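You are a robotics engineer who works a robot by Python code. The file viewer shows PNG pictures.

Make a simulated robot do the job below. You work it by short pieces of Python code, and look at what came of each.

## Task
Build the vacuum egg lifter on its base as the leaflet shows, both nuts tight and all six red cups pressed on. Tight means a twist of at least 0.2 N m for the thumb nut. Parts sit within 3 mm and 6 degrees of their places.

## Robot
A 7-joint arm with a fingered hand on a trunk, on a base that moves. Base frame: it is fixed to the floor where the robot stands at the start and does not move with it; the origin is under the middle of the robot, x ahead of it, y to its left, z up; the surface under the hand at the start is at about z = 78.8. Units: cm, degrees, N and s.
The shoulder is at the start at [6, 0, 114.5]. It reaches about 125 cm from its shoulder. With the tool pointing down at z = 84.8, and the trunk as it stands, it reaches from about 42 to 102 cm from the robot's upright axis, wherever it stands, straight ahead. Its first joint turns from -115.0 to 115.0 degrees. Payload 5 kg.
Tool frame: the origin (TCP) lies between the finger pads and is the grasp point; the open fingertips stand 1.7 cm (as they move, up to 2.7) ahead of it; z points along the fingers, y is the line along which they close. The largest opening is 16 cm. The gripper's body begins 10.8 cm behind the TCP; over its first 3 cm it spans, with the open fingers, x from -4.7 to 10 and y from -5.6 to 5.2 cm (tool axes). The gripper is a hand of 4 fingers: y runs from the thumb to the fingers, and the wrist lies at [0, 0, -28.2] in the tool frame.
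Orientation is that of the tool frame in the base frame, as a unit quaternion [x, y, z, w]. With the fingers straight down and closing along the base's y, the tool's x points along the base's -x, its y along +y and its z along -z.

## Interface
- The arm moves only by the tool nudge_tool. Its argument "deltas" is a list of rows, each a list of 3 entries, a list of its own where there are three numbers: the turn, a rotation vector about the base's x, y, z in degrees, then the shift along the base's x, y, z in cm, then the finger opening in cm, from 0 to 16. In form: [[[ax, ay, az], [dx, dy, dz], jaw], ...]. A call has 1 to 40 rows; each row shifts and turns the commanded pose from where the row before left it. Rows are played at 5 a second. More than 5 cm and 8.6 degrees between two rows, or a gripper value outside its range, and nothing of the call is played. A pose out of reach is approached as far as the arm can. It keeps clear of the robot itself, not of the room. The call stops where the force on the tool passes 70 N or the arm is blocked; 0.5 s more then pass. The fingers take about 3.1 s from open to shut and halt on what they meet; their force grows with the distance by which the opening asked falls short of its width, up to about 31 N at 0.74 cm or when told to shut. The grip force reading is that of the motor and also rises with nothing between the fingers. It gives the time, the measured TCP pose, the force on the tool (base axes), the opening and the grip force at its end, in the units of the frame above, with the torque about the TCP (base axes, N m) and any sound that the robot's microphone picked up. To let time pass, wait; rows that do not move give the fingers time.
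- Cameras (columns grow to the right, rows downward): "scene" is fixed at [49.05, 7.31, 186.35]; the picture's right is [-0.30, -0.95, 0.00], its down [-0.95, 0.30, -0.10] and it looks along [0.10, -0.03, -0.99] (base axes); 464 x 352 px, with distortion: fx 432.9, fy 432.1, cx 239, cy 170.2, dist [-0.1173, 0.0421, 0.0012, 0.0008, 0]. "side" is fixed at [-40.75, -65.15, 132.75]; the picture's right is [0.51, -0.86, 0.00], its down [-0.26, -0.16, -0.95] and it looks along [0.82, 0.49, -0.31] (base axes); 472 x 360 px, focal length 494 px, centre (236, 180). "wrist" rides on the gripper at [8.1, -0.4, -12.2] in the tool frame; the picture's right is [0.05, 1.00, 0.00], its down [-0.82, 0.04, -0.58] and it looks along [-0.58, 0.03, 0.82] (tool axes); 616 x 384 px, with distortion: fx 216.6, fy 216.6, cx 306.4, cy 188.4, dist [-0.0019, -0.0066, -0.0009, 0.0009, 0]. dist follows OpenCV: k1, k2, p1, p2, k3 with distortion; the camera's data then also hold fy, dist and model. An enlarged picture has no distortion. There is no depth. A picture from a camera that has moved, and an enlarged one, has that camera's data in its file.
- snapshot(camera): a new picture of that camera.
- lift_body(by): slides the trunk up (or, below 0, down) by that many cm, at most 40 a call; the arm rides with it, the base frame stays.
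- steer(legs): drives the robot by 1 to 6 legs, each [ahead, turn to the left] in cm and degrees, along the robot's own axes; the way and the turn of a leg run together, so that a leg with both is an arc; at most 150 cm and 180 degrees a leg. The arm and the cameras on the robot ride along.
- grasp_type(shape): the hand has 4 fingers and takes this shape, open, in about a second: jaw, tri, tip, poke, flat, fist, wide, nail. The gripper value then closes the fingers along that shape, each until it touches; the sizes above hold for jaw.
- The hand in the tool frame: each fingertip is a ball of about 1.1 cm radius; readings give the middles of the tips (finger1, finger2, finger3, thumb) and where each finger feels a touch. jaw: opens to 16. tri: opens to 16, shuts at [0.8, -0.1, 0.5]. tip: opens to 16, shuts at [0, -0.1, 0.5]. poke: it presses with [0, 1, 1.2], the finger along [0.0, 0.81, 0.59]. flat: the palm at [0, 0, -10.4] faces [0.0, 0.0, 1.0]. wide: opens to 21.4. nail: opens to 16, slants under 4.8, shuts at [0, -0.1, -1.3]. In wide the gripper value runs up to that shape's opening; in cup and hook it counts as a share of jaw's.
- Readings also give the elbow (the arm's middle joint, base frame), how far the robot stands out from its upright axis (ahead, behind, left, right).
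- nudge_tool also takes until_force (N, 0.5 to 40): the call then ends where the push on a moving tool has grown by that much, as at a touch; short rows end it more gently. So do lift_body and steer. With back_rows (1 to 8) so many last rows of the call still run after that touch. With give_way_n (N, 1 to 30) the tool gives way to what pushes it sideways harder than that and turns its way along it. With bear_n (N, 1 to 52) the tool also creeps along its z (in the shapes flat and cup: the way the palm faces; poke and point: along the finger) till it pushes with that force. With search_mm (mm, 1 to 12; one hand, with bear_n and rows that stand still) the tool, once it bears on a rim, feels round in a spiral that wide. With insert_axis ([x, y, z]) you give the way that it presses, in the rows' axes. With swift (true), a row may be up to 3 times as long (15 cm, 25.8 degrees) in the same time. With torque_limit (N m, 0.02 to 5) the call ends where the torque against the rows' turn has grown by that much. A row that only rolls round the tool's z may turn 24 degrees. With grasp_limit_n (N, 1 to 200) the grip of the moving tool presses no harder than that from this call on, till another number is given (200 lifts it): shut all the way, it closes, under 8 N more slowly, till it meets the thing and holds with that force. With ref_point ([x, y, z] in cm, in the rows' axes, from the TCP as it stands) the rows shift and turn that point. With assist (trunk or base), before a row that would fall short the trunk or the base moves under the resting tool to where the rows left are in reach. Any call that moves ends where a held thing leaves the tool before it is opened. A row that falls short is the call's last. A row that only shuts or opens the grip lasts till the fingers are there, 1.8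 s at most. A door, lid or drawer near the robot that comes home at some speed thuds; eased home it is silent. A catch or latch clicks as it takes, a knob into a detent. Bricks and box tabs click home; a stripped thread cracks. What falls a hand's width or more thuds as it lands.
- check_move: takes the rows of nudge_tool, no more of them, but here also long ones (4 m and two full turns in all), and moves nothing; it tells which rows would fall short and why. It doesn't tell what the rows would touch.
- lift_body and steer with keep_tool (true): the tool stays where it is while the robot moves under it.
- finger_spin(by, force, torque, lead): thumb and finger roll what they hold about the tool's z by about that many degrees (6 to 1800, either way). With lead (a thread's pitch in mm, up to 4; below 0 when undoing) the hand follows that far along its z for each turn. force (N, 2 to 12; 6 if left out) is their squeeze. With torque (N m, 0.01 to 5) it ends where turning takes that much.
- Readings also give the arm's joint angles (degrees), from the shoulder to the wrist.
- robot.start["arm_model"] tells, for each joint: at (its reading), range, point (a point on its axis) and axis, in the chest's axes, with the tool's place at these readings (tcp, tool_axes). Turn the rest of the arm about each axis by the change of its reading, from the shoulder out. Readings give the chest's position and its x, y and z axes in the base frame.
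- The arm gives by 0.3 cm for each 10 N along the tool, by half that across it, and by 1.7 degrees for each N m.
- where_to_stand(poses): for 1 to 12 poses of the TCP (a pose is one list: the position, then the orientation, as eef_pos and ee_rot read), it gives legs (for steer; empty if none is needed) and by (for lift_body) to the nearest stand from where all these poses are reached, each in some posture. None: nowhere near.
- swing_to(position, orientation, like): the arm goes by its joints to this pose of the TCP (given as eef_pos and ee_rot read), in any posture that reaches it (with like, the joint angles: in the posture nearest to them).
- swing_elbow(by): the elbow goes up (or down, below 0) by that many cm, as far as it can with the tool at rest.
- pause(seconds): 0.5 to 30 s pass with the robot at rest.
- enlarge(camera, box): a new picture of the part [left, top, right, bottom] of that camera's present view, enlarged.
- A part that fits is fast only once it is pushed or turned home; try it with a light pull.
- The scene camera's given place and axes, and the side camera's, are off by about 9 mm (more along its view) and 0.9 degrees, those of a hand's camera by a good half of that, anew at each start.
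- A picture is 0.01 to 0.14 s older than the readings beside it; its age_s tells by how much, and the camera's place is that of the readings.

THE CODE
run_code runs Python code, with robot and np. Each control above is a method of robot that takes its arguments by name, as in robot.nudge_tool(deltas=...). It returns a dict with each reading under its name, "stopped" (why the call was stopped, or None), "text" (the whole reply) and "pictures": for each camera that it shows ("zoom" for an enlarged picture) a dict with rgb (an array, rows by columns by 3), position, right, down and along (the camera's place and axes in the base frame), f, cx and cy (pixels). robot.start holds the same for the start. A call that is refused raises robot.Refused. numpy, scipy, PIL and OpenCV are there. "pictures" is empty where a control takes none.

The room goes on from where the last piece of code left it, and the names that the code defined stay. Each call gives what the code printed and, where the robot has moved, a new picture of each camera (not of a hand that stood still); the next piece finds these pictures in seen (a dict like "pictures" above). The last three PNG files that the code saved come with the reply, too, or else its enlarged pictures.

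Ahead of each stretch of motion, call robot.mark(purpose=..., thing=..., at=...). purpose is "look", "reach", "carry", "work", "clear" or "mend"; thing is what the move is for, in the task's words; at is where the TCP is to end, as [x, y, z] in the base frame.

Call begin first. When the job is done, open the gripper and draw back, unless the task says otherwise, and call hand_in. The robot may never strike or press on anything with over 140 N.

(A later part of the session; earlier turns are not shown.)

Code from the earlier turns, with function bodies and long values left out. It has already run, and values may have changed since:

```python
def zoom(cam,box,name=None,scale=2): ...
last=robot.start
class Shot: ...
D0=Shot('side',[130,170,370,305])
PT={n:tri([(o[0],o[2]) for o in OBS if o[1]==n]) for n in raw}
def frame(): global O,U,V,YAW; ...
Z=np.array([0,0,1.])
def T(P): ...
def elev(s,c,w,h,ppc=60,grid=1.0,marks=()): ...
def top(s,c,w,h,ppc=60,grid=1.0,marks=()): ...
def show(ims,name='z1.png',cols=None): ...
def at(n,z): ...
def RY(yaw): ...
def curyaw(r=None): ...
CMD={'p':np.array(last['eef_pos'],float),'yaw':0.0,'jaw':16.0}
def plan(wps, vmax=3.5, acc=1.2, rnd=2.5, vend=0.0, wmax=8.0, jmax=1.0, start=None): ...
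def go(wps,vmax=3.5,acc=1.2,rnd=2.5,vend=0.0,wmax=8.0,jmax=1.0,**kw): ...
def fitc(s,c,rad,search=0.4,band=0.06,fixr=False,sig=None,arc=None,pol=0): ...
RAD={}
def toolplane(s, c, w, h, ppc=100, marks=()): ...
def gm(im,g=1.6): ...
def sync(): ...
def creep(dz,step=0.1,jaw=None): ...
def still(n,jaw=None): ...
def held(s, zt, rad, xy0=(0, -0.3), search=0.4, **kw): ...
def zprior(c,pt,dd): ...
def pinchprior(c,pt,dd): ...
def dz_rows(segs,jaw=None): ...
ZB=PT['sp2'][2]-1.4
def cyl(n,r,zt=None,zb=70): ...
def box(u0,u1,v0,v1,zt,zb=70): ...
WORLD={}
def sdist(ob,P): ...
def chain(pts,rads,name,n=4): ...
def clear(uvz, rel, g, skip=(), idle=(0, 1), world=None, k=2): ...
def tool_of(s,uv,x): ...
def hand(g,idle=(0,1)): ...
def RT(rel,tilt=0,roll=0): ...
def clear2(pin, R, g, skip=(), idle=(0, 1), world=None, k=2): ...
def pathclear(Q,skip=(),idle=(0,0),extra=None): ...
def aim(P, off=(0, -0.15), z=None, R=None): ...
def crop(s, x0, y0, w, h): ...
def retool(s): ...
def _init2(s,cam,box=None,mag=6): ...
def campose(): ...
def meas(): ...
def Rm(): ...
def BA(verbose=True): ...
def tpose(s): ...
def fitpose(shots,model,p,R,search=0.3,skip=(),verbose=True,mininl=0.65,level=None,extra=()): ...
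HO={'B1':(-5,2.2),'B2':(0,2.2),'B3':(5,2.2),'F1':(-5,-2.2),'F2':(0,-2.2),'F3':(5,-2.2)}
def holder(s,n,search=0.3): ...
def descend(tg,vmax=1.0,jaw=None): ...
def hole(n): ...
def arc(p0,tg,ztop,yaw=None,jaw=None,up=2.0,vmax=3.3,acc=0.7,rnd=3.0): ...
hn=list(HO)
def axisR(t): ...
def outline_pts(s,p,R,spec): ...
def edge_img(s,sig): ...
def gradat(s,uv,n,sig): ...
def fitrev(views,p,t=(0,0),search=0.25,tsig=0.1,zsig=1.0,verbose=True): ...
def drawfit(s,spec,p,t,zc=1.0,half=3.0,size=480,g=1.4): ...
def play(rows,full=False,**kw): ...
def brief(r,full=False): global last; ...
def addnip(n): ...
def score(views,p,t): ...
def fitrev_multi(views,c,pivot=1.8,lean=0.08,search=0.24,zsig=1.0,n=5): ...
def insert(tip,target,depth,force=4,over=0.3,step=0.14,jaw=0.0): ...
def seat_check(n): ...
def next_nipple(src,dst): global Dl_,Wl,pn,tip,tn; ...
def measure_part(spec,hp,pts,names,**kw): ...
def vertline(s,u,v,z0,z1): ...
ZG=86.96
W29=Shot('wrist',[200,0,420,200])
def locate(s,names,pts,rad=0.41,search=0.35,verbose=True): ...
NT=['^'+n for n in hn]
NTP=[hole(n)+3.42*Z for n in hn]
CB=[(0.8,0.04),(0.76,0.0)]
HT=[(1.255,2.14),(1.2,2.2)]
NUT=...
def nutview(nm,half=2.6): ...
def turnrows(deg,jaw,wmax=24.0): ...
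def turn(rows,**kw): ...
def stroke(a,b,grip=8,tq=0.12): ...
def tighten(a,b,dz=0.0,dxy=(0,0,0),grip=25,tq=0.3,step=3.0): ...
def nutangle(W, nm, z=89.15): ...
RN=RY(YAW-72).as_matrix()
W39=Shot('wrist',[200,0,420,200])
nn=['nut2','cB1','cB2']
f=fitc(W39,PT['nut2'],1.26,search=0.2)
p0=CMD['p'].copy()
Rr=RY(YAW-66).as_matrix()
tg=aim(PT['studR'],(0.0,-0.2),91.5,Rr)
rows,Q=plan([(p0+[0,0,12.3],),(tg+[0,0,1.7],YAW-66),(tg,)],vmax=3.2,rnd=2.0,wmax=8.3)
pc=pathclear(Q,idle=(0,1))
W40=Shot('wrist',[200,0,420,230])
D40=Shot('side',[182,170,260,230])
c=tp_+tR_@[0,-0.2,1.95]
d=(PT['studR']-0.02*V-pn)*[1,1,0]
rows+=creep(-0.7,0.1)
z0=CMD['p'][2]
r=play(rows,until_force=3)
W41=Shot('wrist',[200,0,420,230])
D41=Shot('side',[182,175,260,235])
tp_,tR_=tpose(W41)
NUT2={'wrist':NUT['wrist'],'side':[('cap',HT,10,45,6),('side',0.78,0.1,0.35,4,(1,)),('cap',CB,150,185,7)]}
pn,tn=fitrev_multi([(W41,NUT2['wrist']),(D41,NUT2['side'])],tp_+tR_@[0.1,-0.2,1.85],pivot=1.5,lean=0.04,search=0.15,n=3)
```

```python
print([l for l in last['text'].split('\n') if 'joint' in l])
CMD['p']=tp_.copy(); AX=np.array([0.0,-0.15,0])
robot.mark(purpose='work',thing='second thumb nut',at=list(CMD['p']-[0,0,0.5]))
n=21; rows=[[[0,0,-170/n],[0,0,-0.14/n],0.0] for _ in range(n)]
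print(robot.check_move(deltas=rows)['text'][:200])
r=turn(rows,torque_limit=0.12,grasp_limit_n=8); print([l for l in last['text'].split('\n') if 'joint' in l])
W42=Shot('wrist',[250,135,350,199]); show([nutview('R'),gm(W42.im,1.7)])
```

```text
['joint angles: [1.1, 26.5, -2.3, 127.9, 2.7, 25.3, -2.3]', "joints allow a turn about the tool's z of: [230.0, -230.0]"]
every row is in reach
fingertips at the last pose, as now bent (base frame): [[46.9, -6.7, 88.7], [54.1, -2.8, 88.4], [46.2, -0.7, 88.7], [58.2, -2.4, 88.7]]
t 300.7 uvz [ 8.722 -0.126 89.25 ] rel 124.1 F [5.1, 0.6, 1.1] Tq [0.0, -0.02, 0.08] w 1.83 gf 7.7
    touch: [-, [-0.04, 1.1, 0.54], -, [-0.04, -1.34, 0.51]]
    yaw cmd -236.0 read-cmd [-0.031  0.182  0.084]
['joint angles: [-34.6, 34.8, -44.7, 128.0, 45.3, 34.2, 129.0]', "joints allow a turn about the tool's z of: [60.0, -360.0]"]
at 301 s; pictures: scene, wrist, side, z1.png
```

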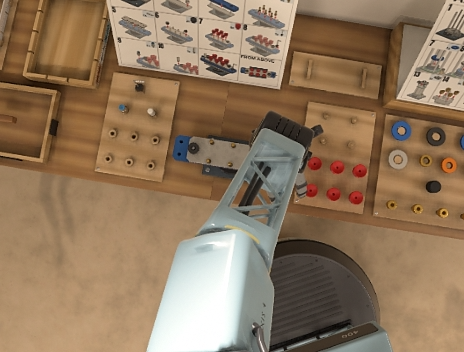

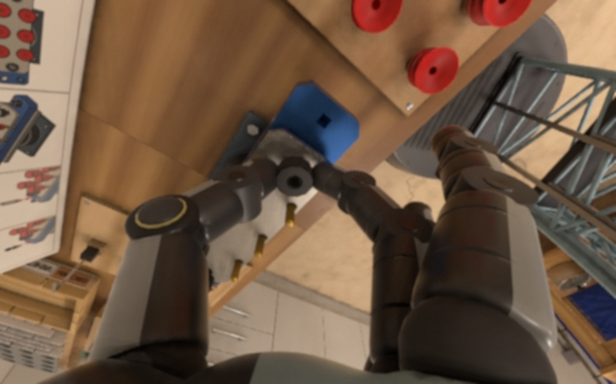

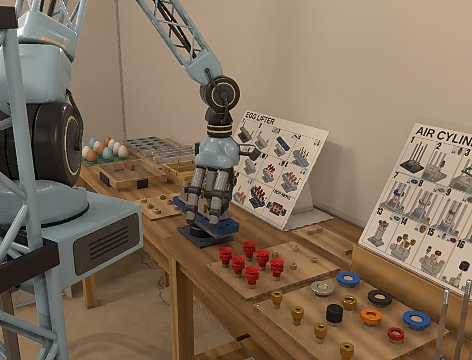

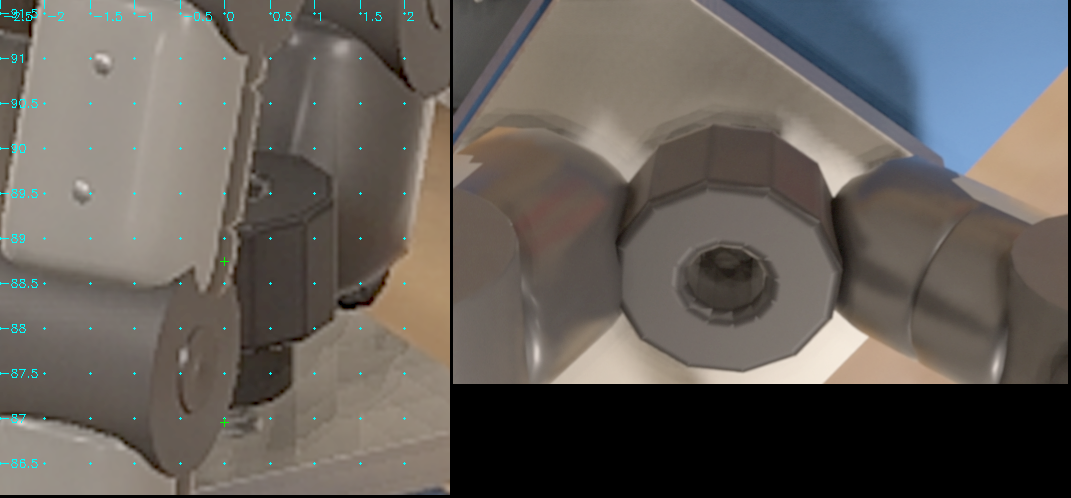

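```python
r=turn(still(1,2.7)+turnrows(YAW-64-CMD['yaw'],2.7)+still(1,0.0)); assert not r['stopped']
AX=np.array([0.0,-0.09,0])
r=turn(turnrows(-172,0.0),torque_limit=0.12)
for i in range(2):
    if r['stopped']: break
    r=stroke(-64,-236)
W42=Shot('wrist',[250,135,350,199]); show([nutview('R'),gm(W42.im,1.7)])
```

```text
t 306.0 uvz [ 8.605 -0.096 89.13 ] rel -64.2 F [0.2, -0.4, 0.4] Tq [0.02, 0.0, -0.02] w 1.94 gf 8.0
    touch: [-, [-0.15, 1.18, 0.54], -, [0.26, -1.35, 0.44]]
    yaw cmd -64.0 read-cmd [-0.081  0.231 -0.087]
t 308.3 uvz [ 8.754 -0.21  89.26 ] rel 123.6 F [2.7, -0.5, -0.2] Tq [-0.02, -0.02, 0.0] w 2.01 gf 8.4
    touch: [-, [-0.08, 1.12, 0.55], -, [0.12, -1.42, 0.44]]
    yaw cmd -236.0 read-cmd [-0.197  0.094 -0.049]
t 312.6 uvz [ 8.66  -0.158 89.18 ] rel -64.0 F [0.2, -0.1, -0.4] Tq [0.03, -0.04, 0.04] w 2.01 gf 7.8
    touch: [-, [-0.2, 1.3, 0.65], -, [0.06, -1.22, 0.49]]
    yaw cmd -64.0 read-cmd [-0.117  0.235 -0.079]
t 314.8 uvz [ 8.686 -0.122 89.15 ] rel 123.5 F [2.1, -2.1, 0.2] Tq [-0.04, 0.01, 0.03] w 1.9 gf 7.5
    touch: [-, [-0.19, 1.24, 0.68], -, [0.19, -1.44, 0.52]]
    yaw cmd -236.0 read-cmd [-0.08   0.123 -0.087]
t 318.9 uvz [ 8.689 -0.041 89.08 ] rel -64.0 F [-0.4, -0.1, 0.2] Tq [-0.01, -0.02, 0.03] w 2.05 gf 8.2
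    touch: [-, [-0.05, 1.19, 0.64], -, [-0.05, -1.33, 0.42]]
    yaw cmd -64.0 read-cmd [-0.097  0.148 -0.161]
t 321.1 uvz [ 8.472 -0.188 89.07 ] rel 123.4 F [3.1, 3.1, 0.4] Tq [0.0, -0.01, 0.04] w 2.0 gf 8.1
    touch: [-, [0.22, 1.26, 0.66], -, [-0.17, -1.39, 0.37]]
    yaw cmd -236.0 read-cmd [-0.104  0.319 -0.112]
at 321 s; pictures: scene, wrist, side, z1.png
```

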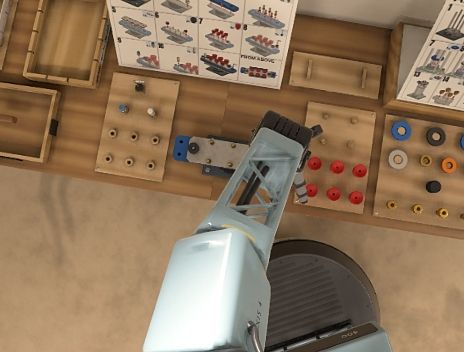

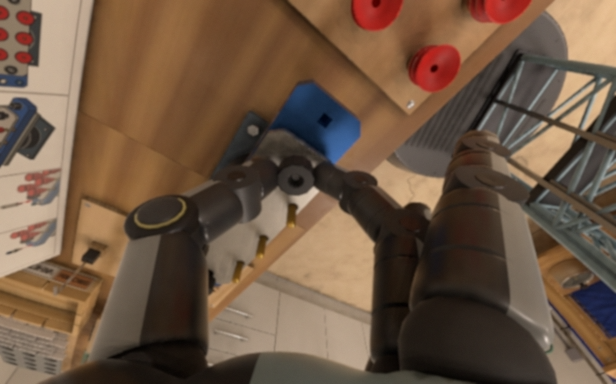

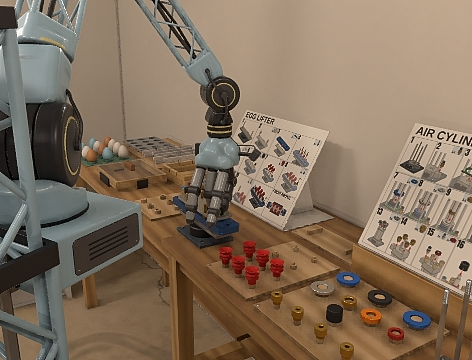

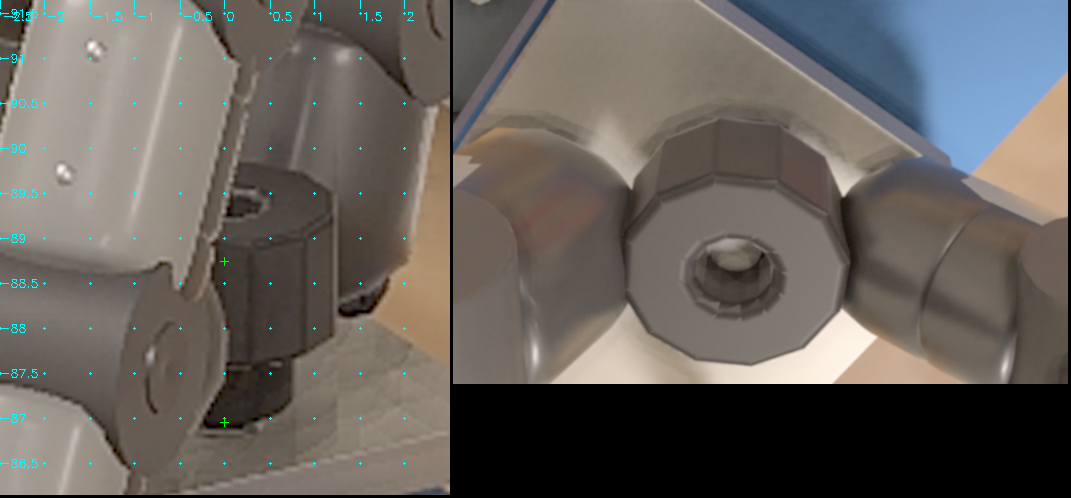

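```python
def stroke(a,b,grip=8,tq=0.12,dz=0.0):
    r=turn([[[0,0,0],[0,0,dz],2.7]]+turnrows(YAW+a-CMD['yaw'],2.7)+still(1,0.0),grasp_limit_n=grip); assert not r['stopped']
    return turn(turnrows(b-a,0.0),torque_limit=tq)
for i in range(4):
    r=stroke(-64,-236,dz=0.08 if i==0 else 0.0,grip=10)
    if r['stopped'] or r['torque'][2]>0.09: break
W43=Shot('wrist',[250,135,350,199]); show([nutview('R'),gm(W43.im,1.7)]); print(nutangle(W43,'R'))
```

```text
t 326.0 uvz [ 8.716 -0.005 89.31 ] rel -64.2 F [1.0, -0.1, -1.2] Tq [0.0, -0.02, -0.02] w 2.14 gf 10.9
    touch: [-, [0.09, 1.26, 0.52], -, [-0.09, -1.25, 0.35]]
    yaw cmd -64.0 read-cmd [-0.082  0.108 -0.038]
t 328.4 uvz [ 8.749 -0.134 89.26 ] rel 123.7 F [1.1, 2.4, 0.0] Tq [0.0, -0.02, 0.01] w 2.02 gf 9.8
    touch: [-, [-0.04, 1.09, 0.54], -, [0.01, -1.31, 0.37]]
    yaw cmd -236.0 read-cmd [-0.178  0.163 -0.033]
t 332.7 uvz [ 8.658 -0.046 89.28 ] rel -64.1 F [-0.2, -0.4, 0.0] Tq [-0.01, 0.0, -0.01] w 2.02 gf 10.3
    touch: [-, [-0.15, 1.24, 0.58], -, [0.13, -1.22, 0.4]]
    yaw cmd -64.0 read-cmd [-0.038  0.163 -0.076]
t 334.9 uvz [ 8.633 -0.172 89.1  ] rel 123.7 F [4.0, 1.0, 1.1] Tq [0.01, 0.01, 0.04] w 1.9 gf 10.3
    touch: [-, [-0.07, 1.02, 0.61], -, [0.06, -1.36, 0.41]]
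    yaw cmd -236.0 read-cmd [-0.154  0.188 -0.117]
t 339.4 uvz [ 8.578 -0.11  89.28 ] rel -64.2 F [1.2, 0.0, -0.4] Tq [-0.01, -0.02, 0.01] w 2.12 gf 10.5
    touch: [-, [-0.11, 1.29, 0.6], -, [0.24, -1.3, 0.41]]
    yaw cmd -64.0 read-cmd [-0.052  0.226 -0.076]
t 341.6 uvz [ 8.637 -0.136 89.26 ] rel 123.6 F [2.5, -0.3, -0.2] Tq [-0.02, -0.02, 0.06] w 2.07 gf 10.0
    touch: [-, [-0.07, 1.12, 0.69], -, [0.21, -1.38, 0.44]]
    yaw cmd -236.0 read-cmd [-0.138  0.194 -0.101]
t 345.7 uvz [ 8.73  -0.076 89.17 ] rel -64.0 F [-0.3, 0.4, 0.0] Tq [-0.02, 0.0, 0.03] w 2.09 gf 9.7
    touch: [-, [-0.1, 1.31, 0.6], -, [0.04, -1.3, 0.37]]
    yaw cmd -64.0 read-cmd [-0.079  0.102 -0.109]
t 348.0 uvz [ 8.758 -0.152 89.25 ] rel 123.4 F [2.6, 0.5, -0.2] Tq [-0.01, -0.03, 0.02] w 2.01 gf 10.2
    touch: [-, [-0.08, 1.22, 0.64], -, [-0.02, -1.4, 0.35]]
    yaw cmd -236.0 read-cmd [-0.138  0.125 -0.076]
16.0
at 348 s; pictures: scene, wrist, side, z1.png
```

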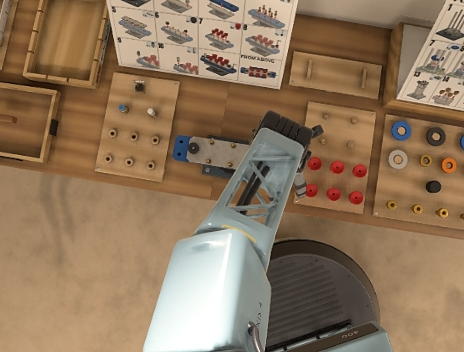

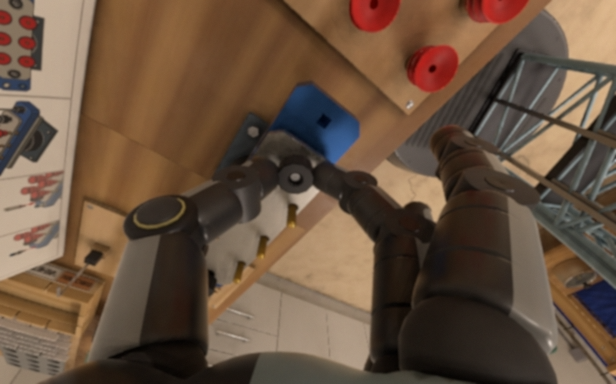

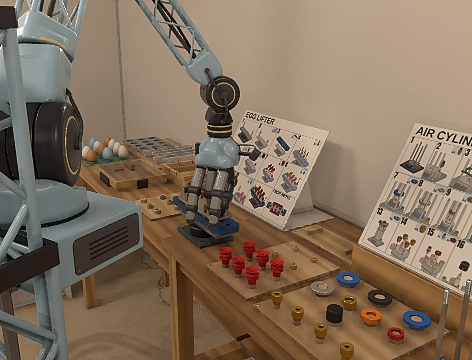

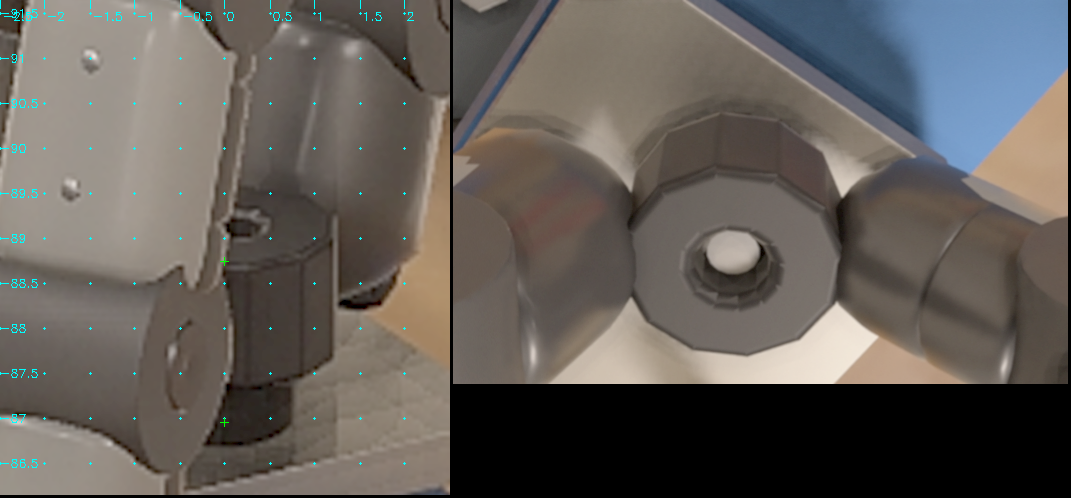

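```python
r=turn(still(1,2.7)+turnrows(YAW-64-CMD['yaw'],2.7)+[[[0,0,0],[0,0,-0.15],2.7]]+still(2,0.0),grasp_limit_n=26); assert not r['stopped']
rows=[[[0,0,-a],[0,0,0],0.0] for a in [6]+[8]*12+[4]*17]
r=turn(rows,torque_limit=0.33)
W44=Shot('wrist',[250,135,350,199]); show([nutview('R'),gm(W44.im,1.7)]); print(nutangle(W44,'R'))
```

```text
t 352.4 uvz [ 8.766 -0.08  89.15 ] rel -63.9 F [-1.4, -1.8, 0.5] Tq [-0.02, 0.0, -0.02] w 1.96 gf 26.6
    mean force: [-1.4, -1.02, -0.07] | touch: [-, [0.06, 1.29, 0.62], -, [0.0, -1.21, 0.41]]
    yaw cmd -64.0 read-cmd [-0.149  0.075 -0.04 ]
t 359.9 uvz [ 8.834 -0.147 89.05 ] rel 126.5 F [3.3, 0.8, 0.6] Tq [-0.01, 0.0, 0.31] w 1.9 gf 26.0
    touch: [-, [0.0, 1.26, 0.58], -, [0.0, -1.23, 0.42]]
    yaw cmd -234.0 read-cmd [-0.145  0.082 -0.098]
18.5
at 360 s; pictures: scene, wrist, side, z1.png
```

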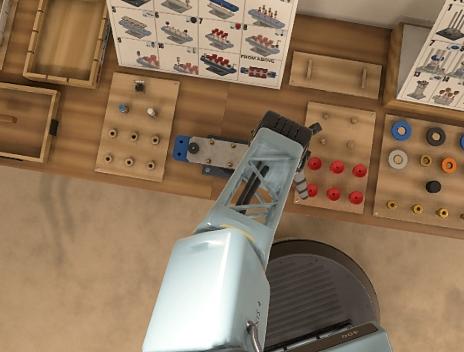

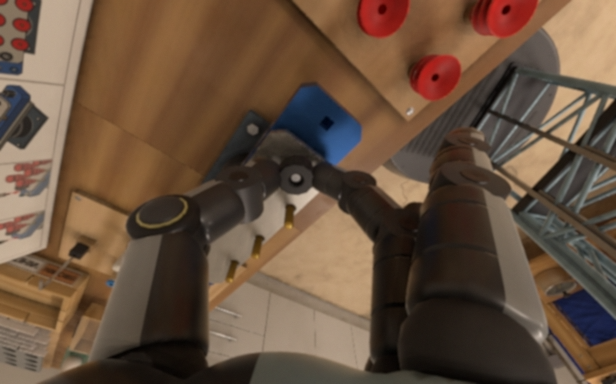

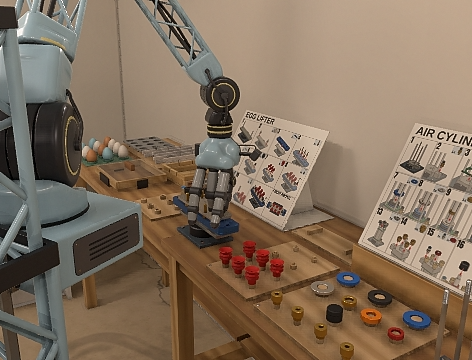

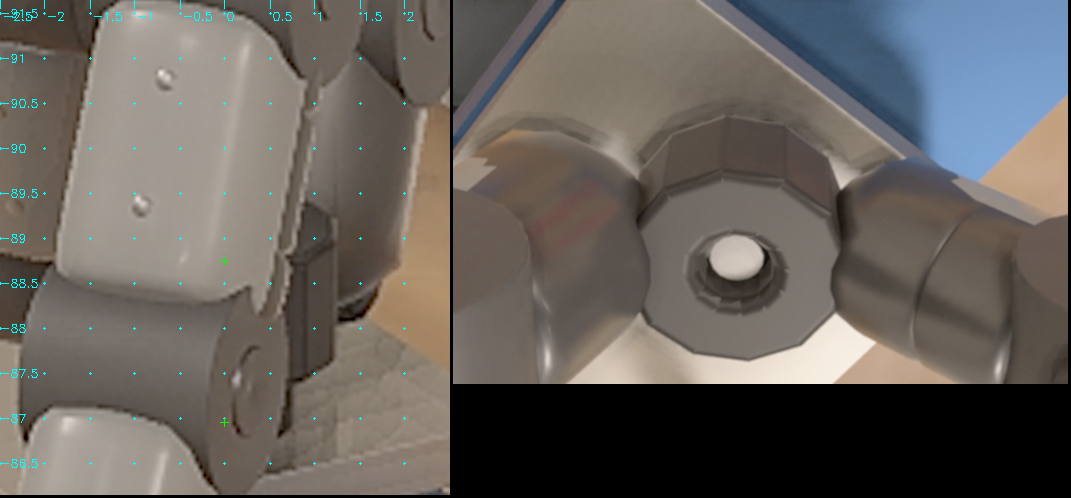

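```python
r=turn([[[0,0,-3],[0,0,0],0.0]]*2+still(2,0.0))
WORLD['nutR']=cyl('studR',1.3,89.16)
show([gm(elev(D0,at('cF3',81.5),4.5,6.5,130,0.5,[PT['cF3']]),1.3),gm(crop(W29,270,50,80,80),1.3)])
# the finished model in the leaflet
zoom('scene',[200,48,245,82],'z2.png')
```

```text
t 360.8 uvz [ 8.878 -0.123 89.05 ] rel 120.3 F [1.6, 2.9, 1.0] Tq [-0.01, 0.01, 0.28] w 1.9 gf 26.1
    mean force: [3.27, 2.2, -0.13] | touch: [-, [0.03, 1.17, 0.59], -, [0.02, -1.27, 0.42]]
    yaw cmd -240.0 read-cmd [-0.158  0.052 -0.129]
at 361 s; pictures: scene, wrist, side, z1.png, z2.png
```

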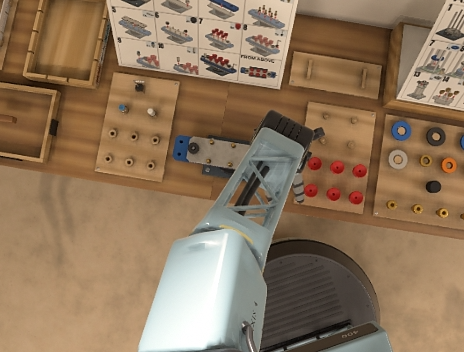

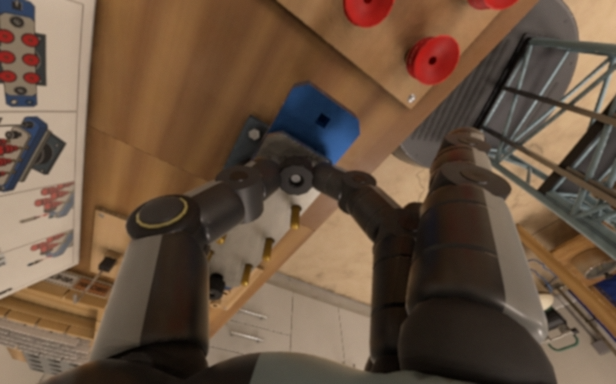

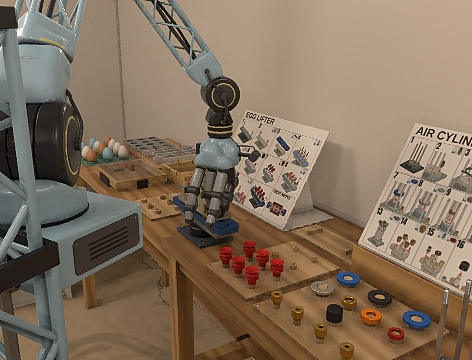

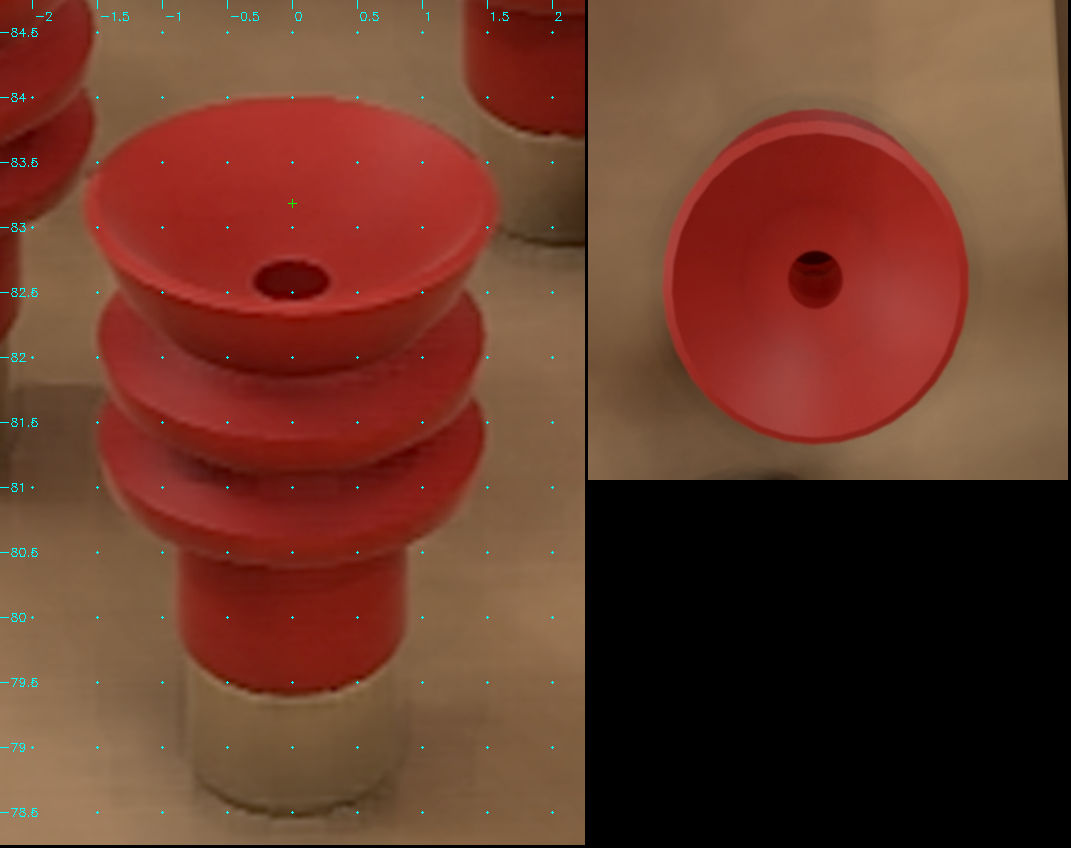

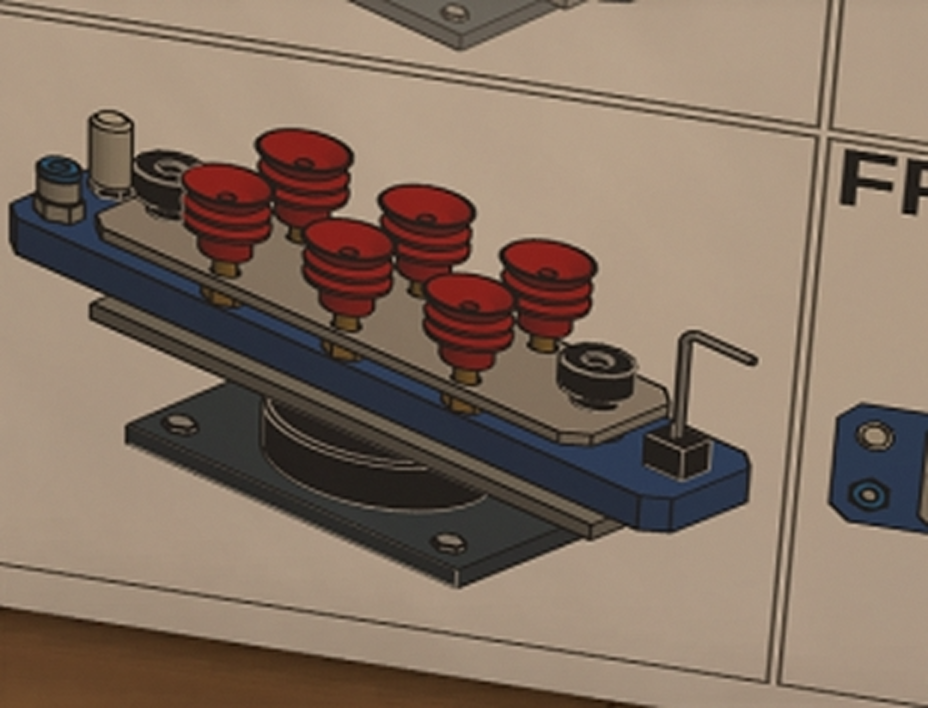

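```python
import itertools
ZC=88.0
def cupob(n): a,b=HO[n]; return ('c',a,b,1.6,ZC+3.3,ZC+1.0)
Wb={k:v for k,v in WORLD.items() if k[0]!='c' or k=='crate'}
cn=['cB1','cB2','cB3','cF1','cF2','cF3']
def best_order(names,pair,base):
    out=[]
    for perm in itertools.permutations(names):
        m=[min([base[n]]+[pair[n,o] for o in perm[:i]]) for i,n in enumerate(perm)]
        out.append((round(min(m),2),round(sum(m),1),perm,[round(x,2) for x in m]))
    return max(out)
for rel in (-135,-130,-125,-120,-115,-90,-60,-50,50,55,60,90):
    pair={(n,o):clear((*HO[n],ZC+2.35),rel,3.7,world={o:cupob(o)},k=1)[0][0] for n in hn for o in hn if n!=o}
    base={n:clear((*HO[n],ZC+2.35),rel,3.7,world=Wb,skip=['h'+n],k=1)[0][0] for n in hn}
    pl=best_order(hn,pair,base)
    pair={(n,o):clear((*T(PT[n])[:2],82.25),rel,3.7,world={o:WORLD[o]},k=1)[0][0] for n in cn for o in cn if n!=o}
    base={n:clear((*T(PT[n])[:2],82.25),rel,3.7,world=Wb,k=1)[0][0] for n in cn}
    pk=best_order(cn,pair,base)
    print(rel,'place',pl[2:],'pick',pk[2][::-1],pk[3][::-1])
```

```text
-135 place (('B2', 'F1', 'B3', 'F3', 'F2', 'B1'), [1.48, -0.5, 0.56, -0.38, -0.5, -0.51]) pick ('cB1', 'cB3', 'cB2', 'cF2', 'cF3', 'cF1') [0.46, 0.25, 1.34, 0.92, 1.78, 3.13]
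-130 place (('B2', 'F1', 'B3', 'F3', 'F2', 'B1'), [1.21, -0.39, 0.89, -0.26, -0.39, -0.41]) pick ('cB1', 'cB2', 'cB3', 'cF2', 'cF1', 'cF3') [0.58, 1.31, 0.25, 1.24, 2.97, 2.13]
-125 place (('B3', 'F3', 'B2', 'F2', 'B1', 'F1'), [0.95, -0.22, 0.95, -0.22, -0.26, -0.22]) pick ('cB1', 'cB2', 'cB3', 'cF2', 'cF1', 'cF3') [0.47, 0.99, 0.25, 1.57, 2.44, 1.69]
-120 place (('B3', 'F3', 'B2', 'F2', 'B1', 'F1'), [0.7, -0.55, 0.7, -0.55, -0.07, -0.55]) pick ('cB1', 'cB2', 'cB3', 'cF1', 'cF2', 'cF3') [0.68, 0.67, 0.36, 2.05, 1.84, 1.46]
-115 place (('B3', 'F3', 'B2', 'F2', 'B1', 'F1'), [0.46, -0.91, 0.46, -0.91, 0.16, -0.91]) pick ('cB1', 'cB2', 'cB3', 'cF1', 'cF2', 'cF3') [0.39, 0.38, 0.38, 1.74, 1.95, 1.4]
-90 place (('B3', 'F3', 'B2', 'F2', 'B1', 'F1'), [-0.22, -1.7, -0.22, -1.7, -0.22, -1.7]) pick ('cB1', 'cB2', 'cB3', 'cF1', 'cF2', 'cF3') [-0.39, -0.39, -0.39, 1.82, 1.85, 1.91]
-60 place (('B3', 'B2', 'F3', 'B1', 'F2', 'F1'), [-0.07, 0.7, -0.55, 0.7, -0.55, -0.55]) pick ('cF1', 'cB1', 'cB2', 'cB3', 'cF2', 'cF3') [-1.93, 1.43, 0.69, 0.68, 1.82, 1.87]
-50 place (('B2', 'F3', 'B3', 'B1', 'F2', 'F1'), [1.21, -0.39, -0.41, 0.89, -0.39, -0.26]) pick ('cB1', 'cB3', 'cB2', 'cF1', 'cF2', 'cF3') [1.24, 0.76, 1.3, -2.06, 0.02, 2.71]
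50 place (('F2', 'F3', 'B3', 'F1', 'B2', 'B1'), [1.21, -0.41, -0.39, 0.89, -0.39, -0.26]) pick ('cB1', 'cB2', 'cF2', 'cF1', 'cB3', 'cF3') [-0.88, 0.25, 1.23, 4.56, 1.34, 4.9]
55 place (('F3', 'F2', 'F1', 'B3', 'B2', 'B1'), [-0.26, 0.95, 0.95, -0.22, -0.22, -0.22]) pick ('cB1', 'cB2', 'cF2', 'cF1', 'cB3', 'cF3') [-0.48, -0.44, 1.33, 5.04, 0.93, 5.21]
60 place (('F3', 'F2', 'F1', 'B3', 'B2', 'B1'), [-0.07, 0.7, 0.7, -0.55, -0.55, -0.55]) pick ('cB1', 'cF2', 'cB3', 'cF1', 'cB2', 'cF3') [-0.28, 0.69, 0.58, 1.43, 2.56, 5.53]
90 place (('F3', 'F2', 'F1', 'B3', 'B2', 'B1'), [-0.22, -0.22, -0.22, -1.7, -1.7, -1.7]) pick ('cF1', 'cF2', 'cB1', 'cF3', 'cB2', 'cB3') [-0.39, -0.39, 2.28, -0.4, 3.03, 2.51]
at 361 s; pictures: none, as the robot has not moved
```

```python
for zg in (1.85,2.25):
  for rel in (-140,-135,-130,-125,-120,-55,-50,-45,45,50,55):
    pair={(n,o):clear((*HO[n],ZC+zg+0.5),rel,3.1,world={o:cupob(o)},k=1)[0][0] for n in hn for o in hn if n!=o}
    base={n:clear((*HO[n],ZC+zg+0.5),rel,3.1,world=Wb,skip=['h'+n],k=1)[0][0] for n in hn}
    pl=best_order(hn,pair,base)
    pair={(n,o):clear((*T(PT[n])[:2],79.88+zg+0.5),rel,3.4,world={o:WORLD[o]},k=1)[0][0] for n in cn for o in cn if n!=o}
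    base={n:clear((*T(PT[n])[:2],79.88+zg+0.5),rel,3.4,world=Wb,k=1)[0][0] for n in cn}
    pk=best_order(cn,pair,base)
    print(zg,rel,'place',pl[2:],'pick',pk[2][::-1],pk[3][::-1])
```

```text
1.85 -140 place (('F3', 'B2', 'F1', 'B3', 'F2', 'B1'), [-0.3, 1.64, -0.27, 0.26, -0.32, -0.48]) pick ('cB1', 'cB3', 'cB2', 'cF2', 'cF3', 'cF1') [0.23, 0.23, 1.52, 0.59, 1.48, 3.13]
1.85 -135 place (('F3', 'B2', 'F2', 'F1', 'B3', 'B1'), [-0.22, 1.49, 0.2, -0.25, 0.06, -0.41]) pick ('cB1', 'cB3', 'cB2', 'cF2', 'cF3', 'cF1') [0.51, 0.23, 1.43, 0.92, 1.76, 3.12]
1.85 -130 place (('B2', 'F1', 'B3', 'F3', 'F2', 'B1'), [1.25, -0.16, 0.86, -0.1, -0.16, -0.3]) pick ('cB1', 'cB2', 'cB3', 'cF2', 'cF1', 'cF3') [0.57, 1.35, 0.23, 1.24, 2.96, 2.12]
1.85 -125 place (('B3', 'F3', 'B2', 'F2', 'B1', 'F1'), [1.02, -0.24, 1.02, -0.24, -0.16, -0.24]) pick ('cB1', 'cB2', 'cB3', 'cF2', 'cF1', 'cF3') [0.45, 1.03, 0.23, 1.55, 2.43, 1.67]
1.85 -120 place (('B3', 'F3', 'B2', 'F2', 'B1', 'F1'), [0.8, -0.57, 0.8, -0.57, 0.02, -0.57]) pick ('cB1', 'cB2', 'cB3', 'cF1', 'cF2', 'cF3') [0.7, 0.74, 0.34, 2.04, 1.82, 1.44]
1.85 -55 place (('B3', 'B2', 'F3', 'B1', 'F2', 'F1'), [-0.16, 1.02, -0.24, 1.02, -0.24, -0.24]) pick ('cF1', 'cB1', 'cF2', 'cB2', 'cB3', 'cF3') [-1.96, 1.42, 0.79, 1.42, 0.75, 2.25]
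1.85 -50 place (('B2', 'F3', 'B3', 'B1', 'F2', 'F1'), [1.25, -0.16, -0.3, 0.86, -0.16, -0.1]) pick ('cB1', 'cB3', 'cB2', 'cF1', 'cF2', 'cF3') [1.23, 0.74, 1.36, -2.08, 0.02, 2.7]
1.85 -45 place (('F1', 'B2', 'F3', 'F2', 'B3', 'B1'), [-0.22, 1.49, -0.25, 0.2, -0.41, 0.06]) pick ('cB1', 'cB3', 'cB2', 'cF1', 'cF2', 'cF3') [0.66, 1.09, 1.42, -2.08, -0.61, 3.3]
1.85 45 place (('F2', 'F3', 'B3', 'F1', 'B2', 'B1'), [1.49, -0.41, -0.25, 0.56, -0.25, -0.22]) pick ('cB1', 'cB2', 'cF2', 'cF1', 'cB3', 'cF3') [-1.53, -0.39, 0.9, 4.07, 1.81, 4.64]
1.85 50 place (('F2', 'F3', 'B3', 'F1', 'B2', 'B1'), [1.25, -0.3, -0.16, 0.86, -0.16, -0.1]) pick ('cB1', 'cB2', 'cF2', 'cF1', 'cB3', 'cF3') [-0.88, 0.25, 1.23, 4.55, 1.34, 4.94]
1.85 55 place (('F3', 'F2', 'F1', 'B3', 'B2', 'B1'), [-0.16, 1.02, 1.02, -0.24, -0.24, -0.24]) pick ('cB1', 'cB2', 'cF2', 'cF1', 'cB3', 'cF3') [-0.5, -0.45, 1.42, 5.03, 0.92, 5.24]
2.25 -140 place (('F3', 'B2', 'F2', 'F1', 'B3', 'B1'), [0.03, 1.84, 0.05, -0.02, 0.21, -0.11]) pick ('cB1', 'cB3', 'cB2', 'cF2', 'cF3', 'cF1') [0.47, 0.63, 1.78, 0.64, 1.6, 3.45]
2.25 -135 place (('F3', 'B2', 'F2', 'F1', 'B3', 'B1'), [0.09, 1.61, 0.38, -0.01, 0.17, -0.06]) pick ('cB1', 'cB3', 'cB2', 'cF2', 'cF3', 'cF1') [0.75, 0.63, 1.7, 0.94, 2.09, 3.44]
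2.25 -130 place (('B2', 'B1', 'F1', 'B3', 'F3', 'F2'), [1.39, 0.02, 0.07, 0.87, 0.08, 0.07]) pick ('cB1', 'cB3', 'cF2', 'cB2', 'cF3', 'cF1') [0.92, 0.63, 1.25, 1.67, 2.41, 3.16]
2.25 -125 place (('B3', 'F3', 'B2', 'F2', 'B1', 'F1'), [1.17, -0.22, 1.17, -0.22, 0.13, -0.22]) pick ('cB1', 'cB3', 'cF2', 'cB2', 'cF1', 'cF3') [0.82, 0.63, 1.06, 1.7, 2.66, 2.01]
2.25 -120 place (('B3', 'F3', 'B2', 'F2', 'B1', 'F1'), [0.96, -0.52, 0.96, -0.52, 0.28, -0.52]) pick ('cB1', 'cB2', 'cB3', 'cF2', 'cF1', 'cF3') [0.86, 0.85, 0.72, 1.86, 2.32, 1.81]
2.25 -55 place (('B3', 'B2', 'F3', 'B1', 'F2', 'F1'), [0.13, 1.17, -0.22, 1.17, -0.22, -0.22]) pick ('cF1', 'cB1', 'cB3', 'cF2', 'cB2', 'cF3') [-2.06, 1.55, 1.07, 0.79, 1.69, 2.49]
2.25 -50 place (('B2', 'B3', 'F3', 'B1', 'F2', 'F1'), [1.39, 0.02, 0.07, 0.87, 0.07, 0.08]) pick ('cB3', 'cB2', 'cB1', 'cF1', 'cF2', 'cF3') [1.07, 1.45, 1.41, -2.06, 0.02, 2.91]
2.25 -45 place (('F1', 'B2', 'F3', 'F2', 'B3', 'B1'), [0.09, 1.61, -0.01, 0.38, -0.06, 0.17]) pick ('cB1', 'cB3', 'cB2', 'cF1', 'cF2', 'cF3') [0.85, 1.15, 1.69, -2.06, -0.61, 3.48]
2.25 45 place (('F2', 'F3', 'B3', 'F1', 'B2', 'B1'), [1.61, -0.06, -0.01, 0.58, -0.01, 0.09]) pick ('cB1', 'cB2', 'cF2', 'cF1', 'cB3', 'cF3') [-1.59, -0.36, 0.93, 4.16, 1.87, 4.73]
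2.25 50 place (('F2', 'F3', 'B3', 'F1', 'B2', 'B1'), [1.39, 0.02, 0.07, 0.87, 0.07, 0.08]) pick ('cB1', 'cB2', 'cF2', 'cF1', 'cB3', 'cF3') [-0.88, 0.28, 1.24, 4.77, 1.47, 5.01]
2.25 55 place (('F3', 'F2', 'F1', 'B3', 'B2', 'B1'), [0.13, 1.17, 1.17, -0.22, -0.22, -0.22]) pick ('cB1', 'cF2', 'cF1', 'cB3', 'cB2', 'cF3') [-0.2, 1.15, 1.69, 1.05, 2.62, 5.31]
at 361 s; pictures: none, as the robot has not moved
```

```python
zg=2.25; rels=list(range(-156,-103,3))
tabp={rel:({(n,o):clear((*HO[n],ZC+zg+0.5),rel,3.1,world={o:cupob(o)},k=1)[0][0] for n in hn for o in hn if n!=o},{n:clear((*HO[n],ZC+zg+0.5),rel,3.1,world=Wb,skip=['h'+n],k=1)[0][0] for n in hn}) for rel in rels}
tabk={rel:({(n,o):clear((*T(PT[n])[:2],79.88+zg+0.5),rel,3.5,world={o:WORLD[o]},k=1)[0][0] for n in cn for o in cn if n!=o},{n:clear((*T(PT[n])[:2],79.88+zg+0.5),rel,3.5,world=Wb,k=1)[0][0] for n in cn}) for rel in rels}
def opt(names,tab):
    out=[]
    for perm in itertools.permutations(names):
        m=[max((round(min(1.0,min([tab[rel][1][n]]+[tab[rel][0][n,o] for o in perm[:i]]))-0.001*abs(rel+129),3),rel) for rel in rels) for i,n in enumerate(perm)]
        out.append((min(x[0] for x in m),sum(x[0] for x in m),perm,m))
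    return sorted(out,reverse=True)[:3]
for o in opt(hn,tabp): print(o[2],o[3])
for o in opt(cn,tabk): print(o[2][::-1],o[3][::-1])
```

```text
('B1', 'F1', 'F3', 'B3', 'F2', 'B2') [(0.582, -111), (0.909, -150), (0.759, -108), (0.976, -153), (0.686, -105), (0.201, -138)]
('B1', 'F1', 'F3', 'F2', 'B3', 'B2') [(0.582, -111), (0.909, -150), (0.759, -108), (0.997, -126), (0.493, -156), (0.201, -138)]
('B1', 'F1', 'F2', 'F3', 'B3', 'B2') [(0.582, -111), (0.909, -150), (0.997, -126), (0.759, -108), (0.493, -156), (0.201, -138)]
('cB2', 'cF3', 'cB3', 'cF1', 'cB1', 'cF2') [(1.0, -129), (1.0, -129), (0.985, -114), (1.0, -129), (0.991, -120), (1.0, -129)]
('cF3', 'cB2', 'cB3', 'cF1', 'cB1', 'cF2') [(1.0, -129), (1.0, -129), (0.985, -114), (1.0, -129), (0.991, -120), (1.0, -129)]
('cF3', 'cB3', 'cB2', 'cF1', 'cB1', 'cF2') [(1.0, -129), (0.985, -114), (1.0, -129), (1.0, -129), (0.991, -120), (1.0, -129)]
at 361 s; pictures: none, as the robot has not moved
```

```python
def hover_cup(n,rel,ztop=93.5,skip=()):
    global tp_,tR_,fc
    Rr=RY(YAW+rel).as_matrix(); p0=CMD['p'].copy(); tg=aim(PT[n],(0,-0.15),86.3,Rr)
    a=p0.copy(); a[2]=ztop; b=tg.copy(); b[2]=ztop-1.0
    rows,Q=plan([(a,),(b,YAW+rel,3.6),(tg,)],vmax=3.6,acc=0.9,rnd=2.0,wmax=8.3)
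    pc=pathclear(Q,skip=[n]+list(skip)); print(len(rows),pc[0],'at grip',clear((*T(PT[n])[:2],82.63),rel,3.6,skip=[n],k=1)); assert pc[0][0][0]>-0.05
    robot.mark(purpose='reach',thing='red cup',at=list(at(n,82.63)))
    r=play(rows); assert not r['stopped']
    W=Shot('wrist',[215,40,400,200]); left=[k for k in cn if k in WORLD]
    locate(W,left,[PT[k] for k in left],1.6); tp_,tR_=tpose(W)
    fc=fitc(W,PT[n],1.6,search=0.3); print('cup in tool',(fc['c']-tp_)@tR_,round(fc['r'],3),round(fc['inl'],2),'vision-cmd',tp_-CMD['p'])
    CMD['p']=tp_.copy(); return W
robot.mark(purpose='clear',thing='second thumb nut',at=list(CMD['p']+[0,0,4]))
play(still(1,3.2))
W45=hover_cup('cB2',-129,93.0,skip=['nutR'])
show(gm(crop(W45,230,80,150,120),1.2)[::2,::2])
```

```text
t 362.7 uvz [ 8.861 -0.133 89.03 ] rel 120.2 F [0.2, -0.3, -0.8] Tq [0.04, -0.02, 0.01] w 3.24 gf 0.1
    mean force: [0.09, 0.33, 0.1]
    read-cmd [-0.159  0.07  -0.145] 0.30 tips [0.02, 2.66, 0.67] [0.08, -2.83, 0.42] idle [3.07, 12.02, -1.12]
20 ((0.64, 'hB3', 'thumb'), array([ 8.9, -0. , 89.5])) at grip [(1.32, 'cB1', 'thumb')]
t 367.3 uvz [25.217  1.39  86.27 ] rel -129.3 F [0.3, -0.9, -0.5] Tq [-0.02, 0.0, -0.01] w 3.48 gf 0.0
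    read-cmd [-0.165  0.111  0.003] -0.36 tips [0.01, 2.82, 0.64] [-0.01, -3.13, 0.37] idle [2.98, 12.38, -1.51]
locate [('cB1', 0.2), ('cB2', 0.1)] [ 0.166 -0.012 -0.004] [-0.011 -0.003 -0.03 ]
cup in tool [ 0.067 -0.185  3.147] 1.593 0.79 vision-cmd [-0.049 -0.05   0.032]
at 367 s; pictures: scene, wrist, side, z1.png
```

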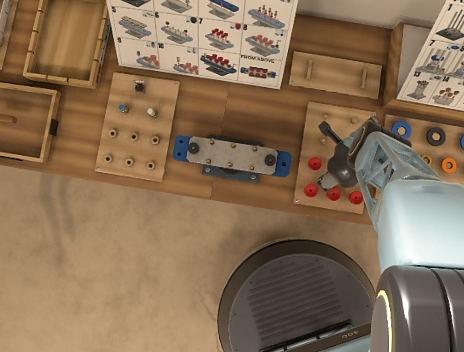

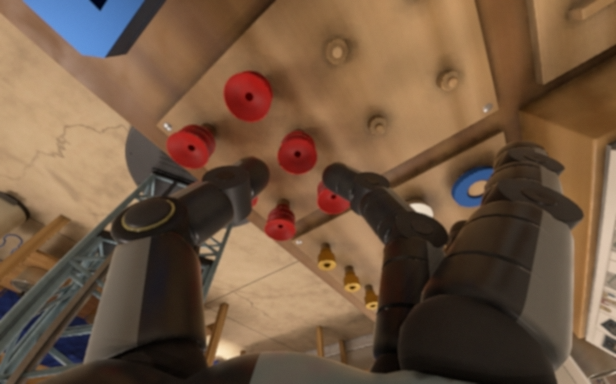

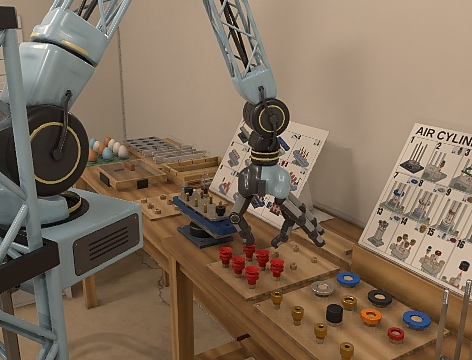

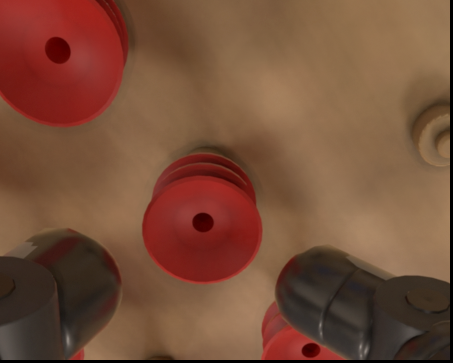

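```python
tg=aim(fc['c'],(0.0,-0.17),82.63,tR_)
r=play(descend(tg,vmax=0.9,jaw=3.95)+still(1,3.4)+still(2,0.0),grasp_limit_n=6)
RIM=[(1.6,3.32),(1.6,3.27)]; BL=[(1.5,1.47),(1.5,1.40),(1.2,1.12)]; NK=[(0.885,0.04),(0.85,0.0)]
CUP={'wrist':[('cap',RIM,-100,100,25),('cap',BL,140,220,13)],'side':[('cap',RIM,-60,60,13),('side',0.885,0.12,0.5,5),('cap',NK,145,215,9)]}
W46=Shot('wrist',[250,135,350,225]); D46=Shot('side',[225,225,303,285])
p_,t_=fitrev([(W45,CUP['wrist'])],PT['cB2']-3.32*Z,(0,0),search=0.06,zsig=0.001)
p2_,t2_=fitrev([(D0,CUP['side'])],PT['cF3']-3.32*Z,(0,0),search=0.06,zsig=0.001,tsig=0.001); print(T(PT['cF3']))
show([drawfit(W45,CUP['wrist'],p_,t_,2.3,2.4,400,1.3),drawfit(D0,CUP['side'],p2_,t2_,1.8,2.6,400,1.3),gm(W46.im,1.3)[:400],gm(D46.im,1.3)])
```

```text
t 370.7 uvz [25.136  1.37  82.58 ] rel -129.3 F [0.2, -0.5, -0.9] Tq [0.0, 0.04, 0.04] w 2.54 gf 6.1
    mean force: [-0.1, -0.05, 0.06] | touch: [-, [-0.07, 1.46, 0.59], -, [0.19, -1.56, 0.32]]
    read-cmd [-0.053  0.221  0.01 ] -0.33 tips [-0.06, 2.29, 0.56] [-0.02, -2.62, 0.43] idle [3.02, 10.9, -0.29]
fit [25.494  1.29  79.864] lean(u,v) deg [-4.303  4.384] [('wrist', 36, 38)]
fit [30.798 -5.005 79.862] lean(u,v) deg [-0.001 -0.003] [('side', 30, 32)]
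[30.806 -5.002 83.182]
at 371 s; pictures: scene, wrist, side, z1.png
```

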